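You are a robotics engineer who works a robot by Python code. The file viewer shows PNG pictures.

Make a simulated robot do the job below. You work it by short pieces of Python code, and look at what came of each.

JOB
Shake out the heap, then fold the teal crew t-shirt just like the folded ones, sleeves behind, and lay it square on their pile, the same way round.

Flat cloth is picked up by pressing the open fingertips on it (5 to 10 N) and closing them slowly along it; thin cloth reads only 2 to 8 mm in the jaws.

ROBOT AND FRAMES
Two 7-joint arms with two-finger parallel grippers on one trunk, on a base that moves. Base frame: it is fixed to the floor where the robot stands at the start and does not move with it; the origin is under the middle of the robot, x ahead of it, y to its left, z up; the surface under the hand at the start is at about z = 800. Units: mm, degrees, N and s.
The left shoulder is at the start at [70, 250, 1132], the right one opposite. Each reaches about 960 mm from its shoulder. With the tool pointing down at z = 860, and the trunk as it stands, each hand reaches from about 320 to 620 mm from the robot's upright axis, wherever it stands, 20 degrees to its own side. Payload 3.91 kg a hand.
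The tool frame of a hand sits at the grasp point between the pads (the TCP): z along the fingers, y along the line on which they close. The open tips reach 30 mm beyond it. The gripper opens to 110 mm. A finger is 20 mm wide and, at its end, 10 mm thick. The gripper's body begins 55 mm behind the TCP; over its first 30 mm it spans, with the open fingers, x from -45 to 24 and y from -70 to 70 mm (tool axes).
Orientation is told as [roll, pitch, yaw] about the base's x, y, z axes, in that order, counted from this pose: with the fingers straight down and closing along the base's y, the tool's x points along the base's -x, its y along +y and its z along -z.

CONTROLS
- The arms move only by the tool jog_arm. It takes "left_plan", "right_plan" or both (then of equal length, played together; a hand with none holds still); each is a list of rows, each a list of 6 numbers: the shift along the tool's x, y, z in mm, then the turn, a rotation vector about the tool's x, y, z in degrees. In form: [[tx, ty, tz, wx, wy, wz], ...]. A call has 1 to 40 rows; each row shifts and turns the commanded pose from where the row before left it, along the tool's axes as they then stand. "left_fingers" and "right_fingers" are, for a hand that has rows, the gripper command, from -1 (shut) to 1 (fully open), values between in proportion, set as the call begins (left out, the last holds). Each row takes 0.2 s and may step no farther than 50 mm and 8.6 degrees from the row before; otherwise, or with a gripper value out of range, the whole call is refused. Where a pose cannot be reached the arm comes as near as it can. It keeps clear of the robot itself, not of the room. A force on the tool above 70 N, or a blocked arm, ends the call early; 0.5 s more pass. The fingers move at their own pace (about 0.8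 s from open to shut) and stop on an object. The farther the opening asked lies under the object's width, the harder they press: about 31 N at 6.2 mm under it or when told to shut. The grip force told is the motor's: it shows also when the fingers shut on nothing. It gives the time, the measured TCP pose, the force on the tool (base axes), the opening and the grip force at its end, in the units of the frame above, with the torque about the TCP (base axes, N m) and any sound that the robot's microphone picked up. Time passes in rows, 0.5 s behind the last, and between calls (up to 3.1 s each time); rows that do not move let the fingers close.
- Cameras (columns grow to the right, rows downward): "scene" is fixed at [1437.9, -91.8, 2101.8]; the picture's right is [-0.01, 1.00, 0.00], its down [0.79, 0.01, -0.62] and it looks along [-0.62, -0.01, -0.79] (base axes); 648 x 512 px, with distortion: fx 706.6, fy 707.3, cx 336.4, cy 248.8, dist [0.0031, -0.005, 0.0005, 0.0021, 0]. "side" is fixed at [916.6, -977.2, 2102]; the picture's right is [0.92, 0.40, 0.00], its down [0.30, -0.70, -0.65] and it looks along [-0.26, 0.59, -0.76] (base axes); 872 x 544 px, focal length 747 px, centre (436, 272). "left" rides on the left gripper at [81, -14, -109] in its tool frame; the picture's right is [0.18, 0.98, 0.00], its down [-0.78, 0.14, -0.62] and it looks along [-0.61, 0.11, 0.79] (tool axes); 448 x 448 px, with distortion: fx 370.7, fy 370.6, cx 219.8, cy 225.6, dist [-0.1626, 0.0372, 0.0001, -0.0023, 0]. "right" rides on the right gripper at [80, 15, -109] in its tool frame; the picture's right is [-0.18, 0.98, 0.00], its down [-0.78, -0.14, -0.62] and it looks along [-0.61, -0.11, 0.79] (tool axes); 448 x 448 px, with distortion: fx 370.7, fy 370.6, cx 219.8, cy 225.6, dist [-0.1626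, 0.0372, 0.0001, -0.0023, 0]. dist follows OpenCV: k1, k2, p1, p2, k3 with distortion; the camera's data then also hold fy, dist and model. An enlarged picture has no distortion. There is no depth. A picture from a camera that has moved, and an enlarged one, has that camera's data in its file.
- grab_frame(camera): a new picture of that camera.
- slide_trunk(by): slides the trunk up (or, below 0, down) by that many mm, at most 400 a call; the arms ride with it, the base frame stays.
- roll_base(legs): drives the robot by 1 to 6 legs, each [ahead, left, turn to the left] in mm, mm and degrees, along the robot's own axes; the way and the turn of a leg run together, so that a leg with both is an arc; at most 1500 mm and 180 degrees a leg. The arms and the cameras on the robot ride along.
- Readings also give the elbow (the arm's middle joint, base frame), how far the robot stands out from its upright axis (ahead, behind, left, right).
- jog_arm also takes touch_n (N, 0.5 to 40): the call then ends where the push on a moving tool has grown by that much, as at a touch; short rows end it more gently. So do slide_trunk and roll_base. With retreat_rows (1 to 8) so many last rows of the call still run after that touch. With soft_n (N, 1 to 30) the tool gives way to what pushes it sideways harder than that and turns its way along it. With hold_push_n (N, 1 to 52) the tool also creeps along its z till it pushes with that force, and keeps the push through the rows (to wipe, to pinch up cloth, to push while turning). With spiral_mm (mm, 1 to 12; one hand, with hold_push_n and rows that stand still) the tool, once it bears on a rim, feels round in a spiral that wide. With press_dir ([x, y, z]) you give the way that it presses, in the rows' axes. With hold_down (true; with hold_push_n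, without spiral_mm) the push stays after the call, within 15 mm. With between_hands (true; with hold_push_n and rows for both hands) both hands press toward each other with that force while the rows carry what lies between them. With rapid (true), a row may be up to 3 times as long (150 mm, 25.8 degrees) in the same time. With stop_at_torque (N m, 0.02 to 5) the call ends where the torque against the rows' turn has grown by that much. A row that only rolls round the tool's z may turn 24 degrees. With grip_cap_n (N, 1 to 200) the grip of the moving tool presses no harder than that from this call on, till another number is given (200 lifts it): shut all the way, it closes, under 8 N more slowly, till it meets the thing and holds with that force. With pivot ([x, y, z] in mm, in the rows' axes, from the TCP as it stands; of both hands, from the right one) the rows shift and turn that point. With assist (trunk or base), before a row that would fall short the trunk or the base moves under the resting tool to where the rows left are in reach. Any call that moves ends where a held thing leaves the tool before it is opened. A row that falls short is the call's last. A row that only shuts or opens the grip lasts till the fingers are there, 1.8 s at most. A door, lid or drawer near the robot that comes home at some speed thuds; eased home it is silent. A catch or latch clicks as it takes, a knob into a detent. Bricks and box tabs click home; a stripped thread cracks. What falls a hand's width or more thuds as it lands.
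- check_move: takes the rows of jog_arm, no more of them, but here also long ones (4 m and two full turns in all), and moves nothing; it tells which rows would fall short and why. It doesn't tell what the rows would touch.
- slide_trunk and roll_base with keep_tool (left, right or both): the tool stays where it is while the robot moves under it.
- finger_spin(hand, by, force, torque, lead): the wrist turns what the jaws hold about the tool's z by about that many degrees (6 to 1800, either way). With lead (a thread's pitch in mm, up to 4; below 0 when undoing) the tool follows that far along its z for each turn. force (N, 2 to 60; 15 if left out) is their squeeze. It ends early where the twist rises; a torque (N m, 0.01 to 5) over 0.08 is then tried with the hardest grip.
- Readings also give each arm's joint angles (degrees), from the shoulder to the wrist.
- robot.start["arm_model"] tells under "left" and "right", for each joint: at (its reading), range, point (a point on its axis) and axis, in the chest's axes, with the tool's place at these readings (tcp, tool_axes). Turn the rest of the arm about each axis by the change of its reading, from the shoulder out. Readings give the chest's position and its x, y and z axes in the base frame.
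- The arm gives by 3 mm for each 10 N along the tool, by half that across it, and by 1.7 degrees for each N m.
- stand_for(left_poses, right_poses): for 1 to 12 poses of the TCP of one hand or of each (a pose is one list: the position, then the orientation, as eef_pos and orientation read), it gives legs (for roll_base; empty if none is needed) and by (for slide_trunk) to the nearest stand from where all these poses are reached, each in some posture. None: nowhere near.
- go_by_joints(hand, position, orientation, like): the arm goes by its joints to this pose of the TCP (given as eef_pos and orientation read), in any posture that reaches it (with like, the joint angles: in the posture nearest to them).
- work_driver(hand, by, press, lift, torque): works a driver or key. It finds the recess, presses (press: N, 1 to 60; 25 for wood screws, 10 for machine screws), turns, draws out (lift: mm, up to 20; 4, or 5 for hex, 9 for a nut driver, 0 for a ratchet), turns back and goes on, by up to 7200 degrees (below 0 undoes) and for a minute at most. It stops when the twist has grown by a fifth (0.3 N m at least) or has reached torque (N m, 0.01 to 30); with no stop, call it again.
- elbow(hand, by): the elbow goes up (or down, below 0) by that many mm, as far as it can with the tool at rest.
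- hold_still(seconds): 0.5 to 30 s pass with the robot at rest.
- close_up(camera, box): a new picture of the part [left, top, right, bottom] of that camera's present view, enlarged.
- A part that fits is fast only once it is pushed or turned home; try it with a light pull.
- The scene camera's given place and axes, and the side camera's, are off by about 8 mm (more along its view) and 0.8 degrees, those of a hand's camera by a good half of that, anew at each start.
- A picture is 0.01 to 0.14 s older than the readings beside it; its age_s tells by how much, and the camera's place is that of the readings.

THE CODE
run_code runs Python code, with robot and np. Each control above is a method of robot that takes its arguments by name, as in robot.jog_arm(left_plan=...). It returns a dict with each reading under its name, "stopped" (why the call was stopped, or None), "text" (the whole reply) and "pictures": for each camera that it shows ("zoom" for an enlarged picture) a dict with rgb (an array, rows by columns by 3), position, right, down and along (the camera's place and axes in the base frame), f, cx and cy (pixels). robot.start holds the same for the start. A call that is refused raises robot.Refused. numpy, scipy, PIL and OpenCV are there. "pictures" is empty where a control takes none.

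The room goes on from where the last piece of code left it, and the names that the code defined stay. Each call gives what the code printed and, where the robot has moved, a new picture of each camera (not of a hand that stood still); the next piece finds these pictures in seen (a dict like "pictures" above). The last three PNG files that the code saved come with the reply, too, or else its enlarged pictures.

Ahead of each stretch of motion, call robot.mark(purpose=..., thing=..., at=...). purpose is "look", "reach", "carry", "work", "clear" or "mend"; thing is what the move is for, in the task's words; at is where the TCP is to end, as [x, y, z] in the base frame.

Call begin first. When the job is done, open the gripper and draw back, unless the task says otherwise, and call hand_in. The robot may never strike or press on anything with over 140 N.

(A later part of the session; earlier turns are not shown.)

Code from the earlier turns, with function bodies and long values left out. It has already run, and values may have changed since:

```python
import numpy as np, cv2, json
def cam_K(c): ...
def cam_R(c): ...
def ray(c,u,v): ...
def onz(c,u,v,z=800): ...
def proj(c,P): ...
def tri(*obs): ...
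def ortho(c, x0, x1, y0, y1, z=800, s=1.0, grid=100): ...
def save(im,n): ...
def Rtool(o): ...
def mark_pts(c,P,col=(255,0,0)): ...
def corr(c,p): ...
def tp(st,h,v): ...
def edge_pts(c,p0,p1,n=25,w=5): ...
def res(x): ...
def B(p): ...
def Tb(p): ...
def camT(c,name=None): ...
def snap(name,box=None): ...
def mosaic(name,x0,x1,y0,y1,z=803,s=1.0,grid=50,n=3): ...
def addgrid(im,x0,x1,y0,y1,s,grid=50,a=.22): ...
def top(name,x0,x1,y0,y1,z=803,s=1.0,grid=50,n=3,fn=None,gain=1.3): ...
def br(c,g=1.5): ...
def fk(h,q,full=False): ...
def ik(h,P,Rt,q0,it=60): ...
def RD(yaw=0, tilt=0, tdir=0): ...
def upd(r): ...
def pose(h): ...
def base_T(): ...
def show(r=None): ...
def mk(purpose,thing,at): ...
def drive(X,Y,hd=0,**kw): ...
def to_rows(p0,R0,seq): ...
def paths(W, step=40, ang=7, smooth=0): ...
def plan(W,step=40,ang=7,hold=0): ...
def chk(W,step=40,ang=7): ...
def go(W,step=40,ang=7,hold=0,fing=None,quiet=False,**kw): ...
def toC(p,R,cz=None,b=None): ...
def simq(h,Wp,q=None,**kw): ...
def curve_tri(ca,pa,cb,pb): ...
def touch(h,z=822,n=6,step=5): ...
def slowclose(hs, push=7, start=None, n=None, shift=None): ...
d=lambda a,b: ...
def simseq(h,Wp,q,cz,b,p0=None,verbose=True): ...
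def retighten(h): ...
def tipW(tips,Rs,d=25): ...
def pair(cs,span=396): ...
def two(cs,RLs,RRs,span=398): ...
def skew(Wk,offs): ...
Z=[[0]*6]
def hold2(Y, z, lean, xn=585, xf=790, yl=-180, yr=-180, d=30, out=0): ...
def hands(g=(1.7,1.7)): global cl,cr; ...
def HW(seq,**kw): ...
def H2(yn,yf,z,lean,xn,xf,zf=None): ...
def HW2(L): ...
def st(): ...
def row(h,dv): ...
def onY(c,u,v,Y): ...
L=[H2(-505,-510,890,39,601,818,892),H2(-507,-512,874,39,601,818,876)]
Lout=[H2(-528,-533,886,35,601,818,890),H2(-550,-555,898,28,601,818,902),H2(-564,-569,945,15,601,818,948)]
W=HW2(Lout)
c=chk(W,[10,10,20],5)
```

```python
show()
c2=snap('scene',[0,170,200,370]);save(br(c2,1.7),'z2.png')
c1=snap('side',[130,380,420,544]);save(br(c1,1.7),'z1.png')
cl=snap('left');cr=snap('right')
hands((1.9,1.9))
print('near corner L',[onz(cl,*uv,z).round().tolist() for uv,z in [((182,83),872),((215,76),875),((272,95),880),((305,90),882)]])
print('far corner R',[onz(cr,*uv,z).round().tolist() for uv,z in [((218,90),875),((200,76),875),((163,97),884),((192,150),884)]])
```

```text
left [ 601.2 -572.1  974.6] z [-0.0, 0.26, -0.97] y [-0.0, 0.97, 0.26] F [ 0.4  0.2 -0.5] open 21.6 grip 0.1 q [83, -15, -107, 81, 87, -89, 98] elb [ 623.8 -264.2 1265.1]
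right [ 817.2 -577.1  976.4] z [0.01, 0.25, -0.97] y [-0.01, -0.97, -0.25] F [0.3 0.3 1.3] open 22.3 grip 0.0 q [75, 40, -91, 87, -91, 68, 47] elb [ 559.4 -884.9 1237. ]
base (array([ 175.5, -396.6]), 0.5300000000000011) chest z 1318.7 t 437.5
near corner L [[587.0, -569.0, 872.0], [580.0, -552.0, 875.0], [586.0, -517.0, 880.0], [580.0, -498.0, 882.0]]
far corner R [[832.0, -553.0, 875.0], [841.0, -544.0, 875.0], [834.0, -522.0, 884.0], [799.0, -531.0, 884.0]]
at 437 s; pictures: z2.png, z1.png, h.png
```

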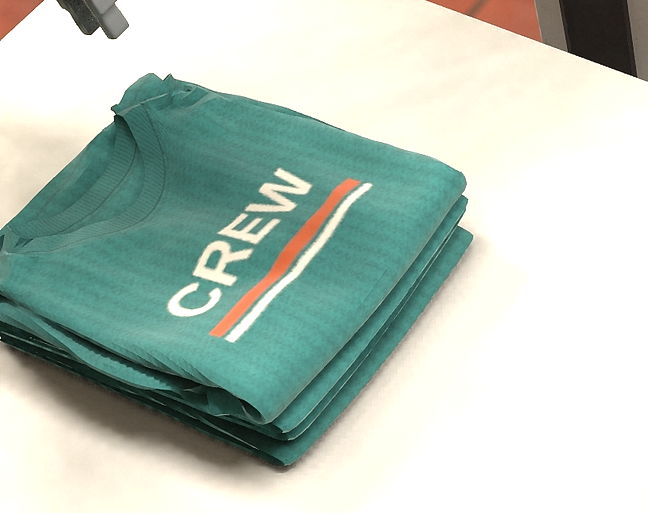

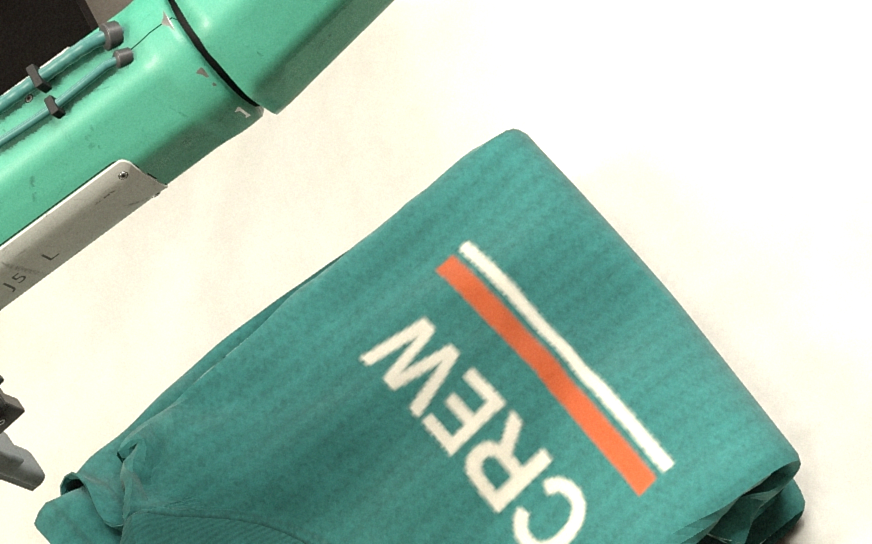

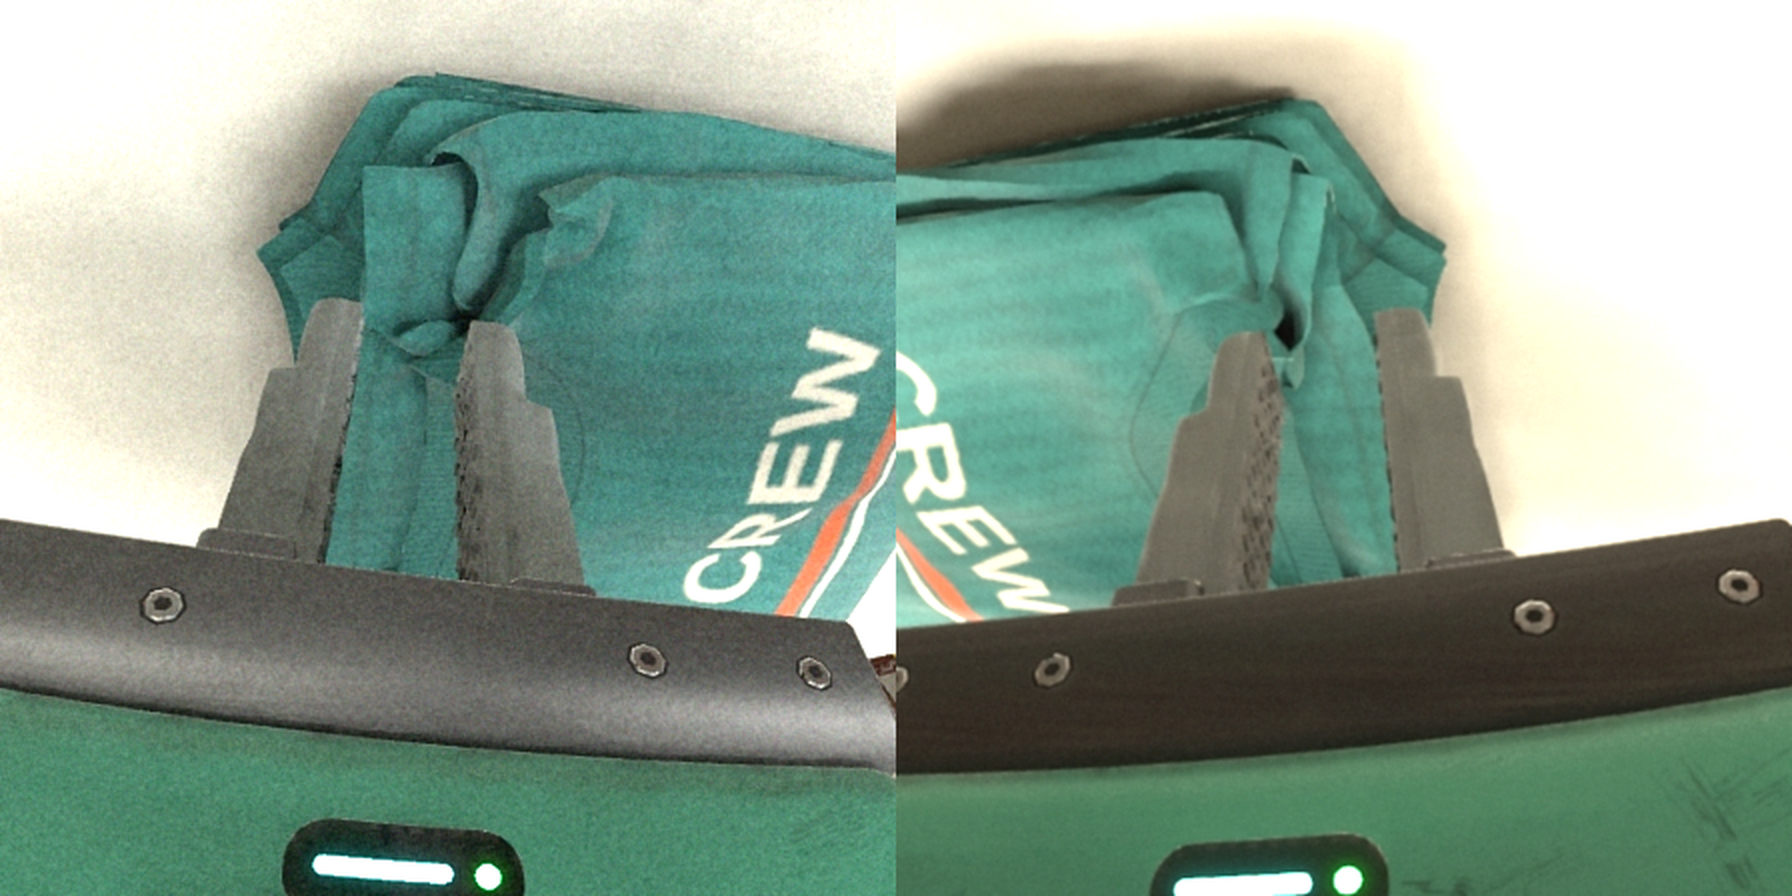

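```python
P={}
for n,a,b in [('stripeW',(445,263),(352,182)),('stripeC',(648,486),(217,335)),('whiteW',(465,246),(367,185)),('whiteC',(668,468),(231,340)),('W top',(362,358),(279,169)),('fold far',(797,464),(265,421)),('hem near',(37,522),(153,73)),('hem near2',(72,473),(170,73)),('shoulder near',(122,458),(195,88))]:
    P[n]=tri((c1,*a),(c2,*b));print(n,P[n])
d=P['stripeC'][0]-P['stripeW'][0];print('stripe angle',np.degrees(np.arctan2(d[1],d[0])),'centre',(P['stripeC'][0]+P['stripeW'][0])/2)
top('side',480,920,-640,-140,885,2,grid=20,fn='t1.png',gain=1.6)
```

```text
stripeW (array([ 612. , -310.9,  883.8]), [0.9, 0.9])
stripeC (array([ 800.3, -304.9,  896.3]), [0.4, 0.4])
whiteW (array([ 610.8, -296.1,  885.3]), [0.2, 0.2])
whiteC (array([ 800. , -290.9,  897.6]), [0.5, 0.5])
W top (array([ 626.7, -379. ,  880.5]), [0.1, 0.1])
fold far (array([ 840. , -232.5,  876.6]), [1.0, 1.0])
hem near (array([ 578.7, -563.1,  867.7]), [3.1, 3.1])
hem near2 (array([ 579.2, -535.1,  884.8]), [0.2, 0.2])
shoulder near (array([ 581.5, -510.1,  875.1]), [3.1, 3.1])
stripe angle 1.8038565304271568 centre [ 706.1 -307.9  890.1]
at 437 s; pictures: t1.png
```

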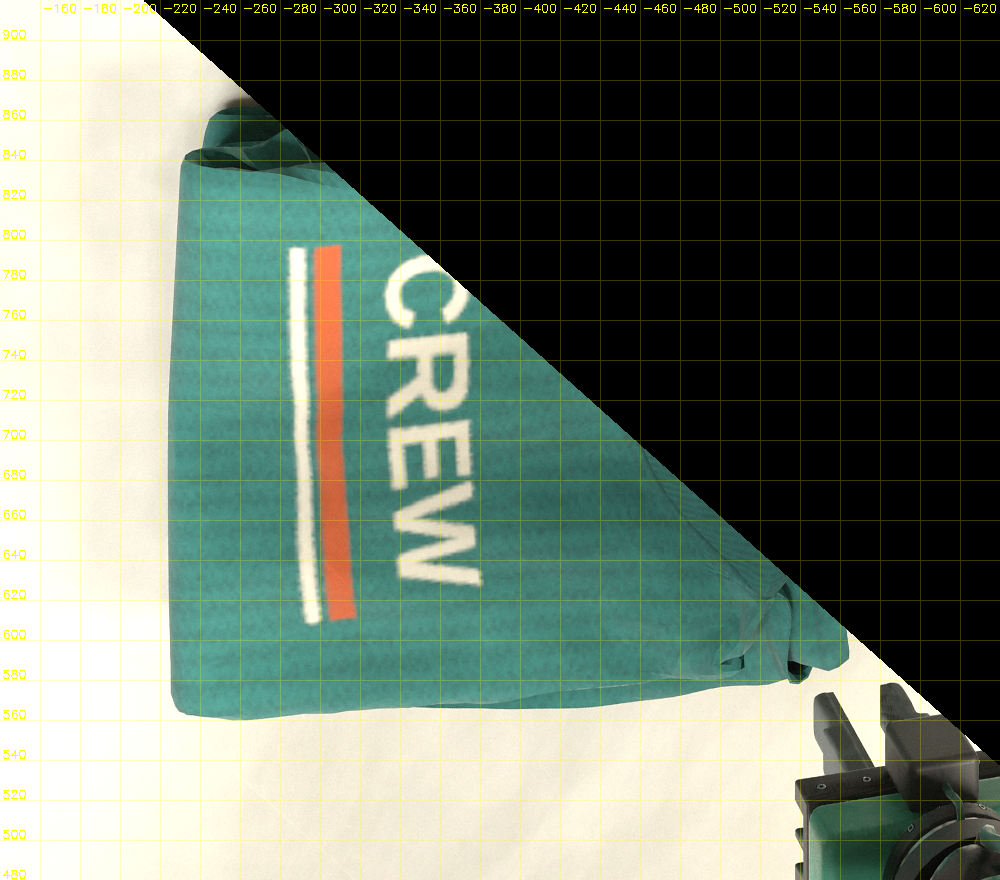

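```python
W={'left':[((585,-540,1040),RD(0,6,90)),((500,-380,1100),RD(0,0,0))],'right':[((790,-610,1040),RD(-180,6,90)),((640,-720,1100),RD(-180,0,0))]}
c=chk(W,35,6)
if 'every row' in c['text']:
    mk('clear','pile of folded shirts',W['right'][-1][0])
    go(W,35,6,fing={'left':80,'right':80})
    top('scene',480,920,-640,-140,855,2,grid=20,fn='t2.png',gain=1.6)
    c2=snap('scene',[0,170,200,370]);save(br(c2,1.7),'z2.png')
    hands((1.7,1.7))
```

```text
rows 9
every row is in reach
left [ 498.7 -378.7 1100.2] z [0.0, 0.0, -1.0] y [0.0, 1.0, 0.0] F [ 0.2  0.1 -0.1] open 79.8 grip 0.0 q [93, 19, -98, 134, 87, -84, 115] elb [ 629.4  -35.1 1335.1]
right [ 639.9 -720.  1100.9] z [-0.01, -0.0, -1.0] y [0.0, -1.0, -0.0] F [ 0.1 -0.   0.8] open 80.5 grip 0.1 q [88, 69, -92, 124, -93, 87, 55] elb [  410.9 -1011.8  1311. ]
base (array([ 175.6, -396.5]), 0.5300000000000011) chest z 1318.2 t 440.3
at 440 s; pictures: scene, right, left, side, t2.png, z2.png, h.png
```

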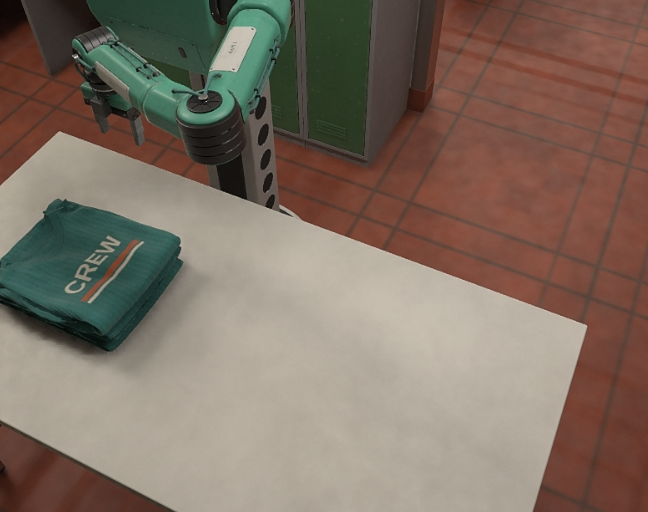

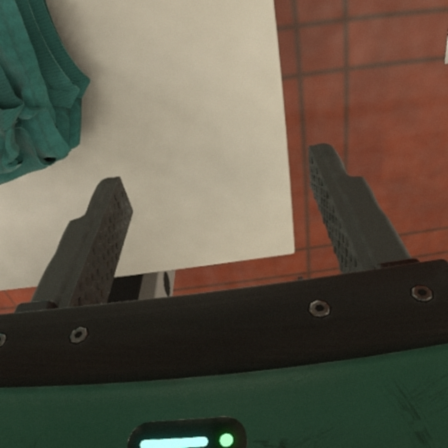

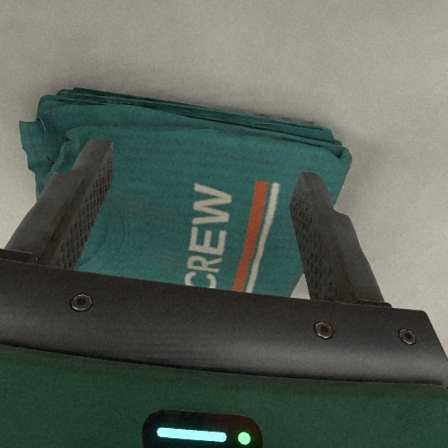

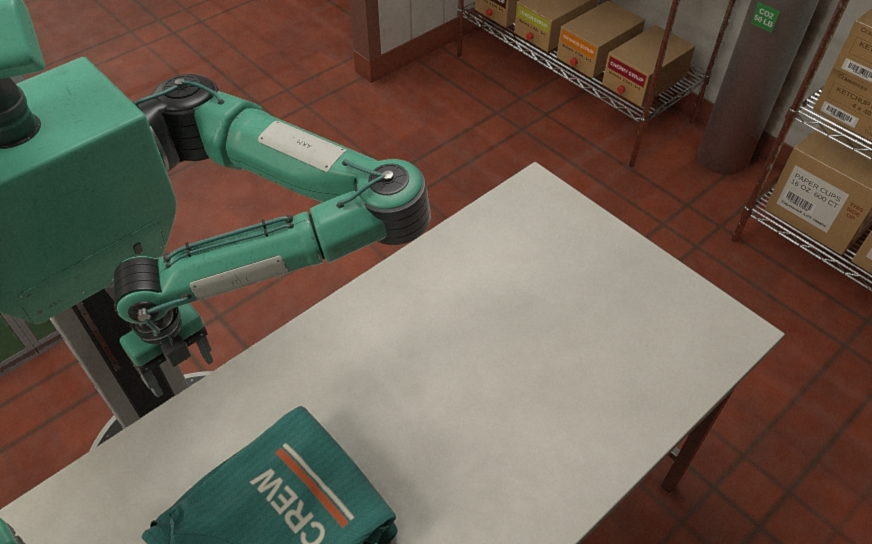

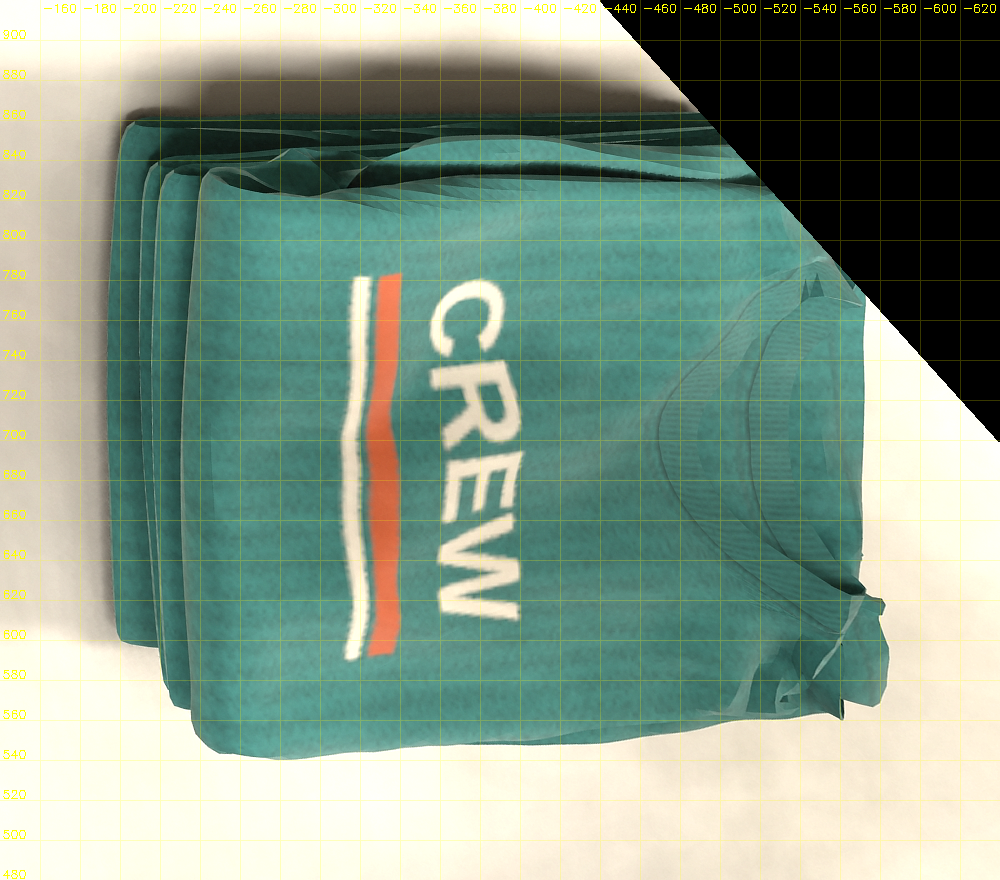

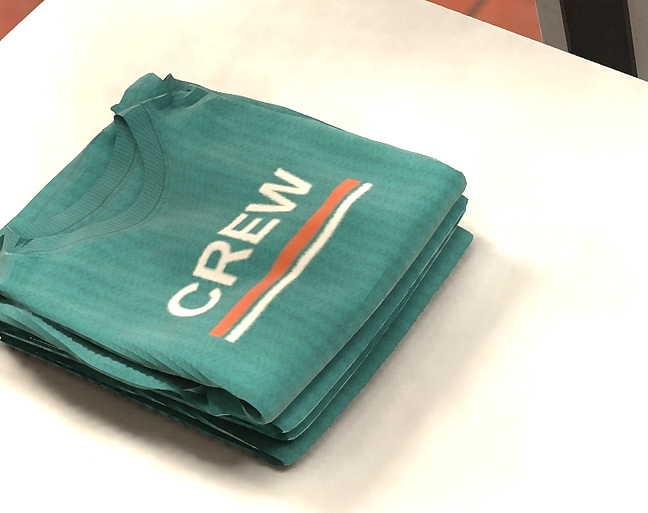

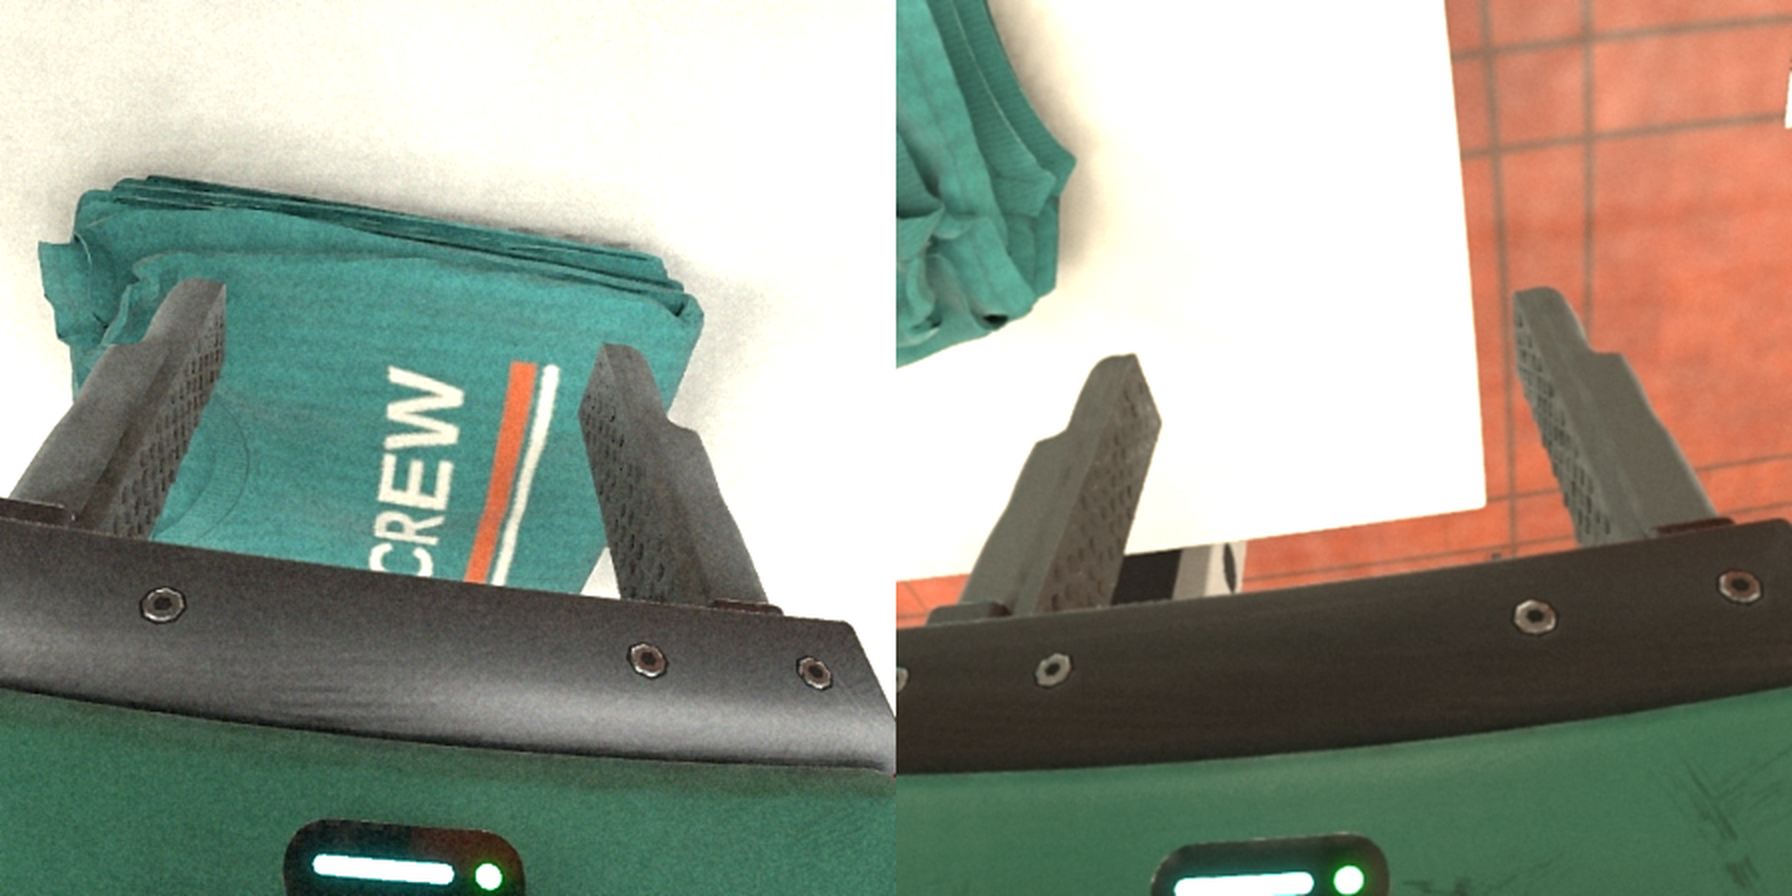

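Request:
hand_in()

```text
Handed in.
```

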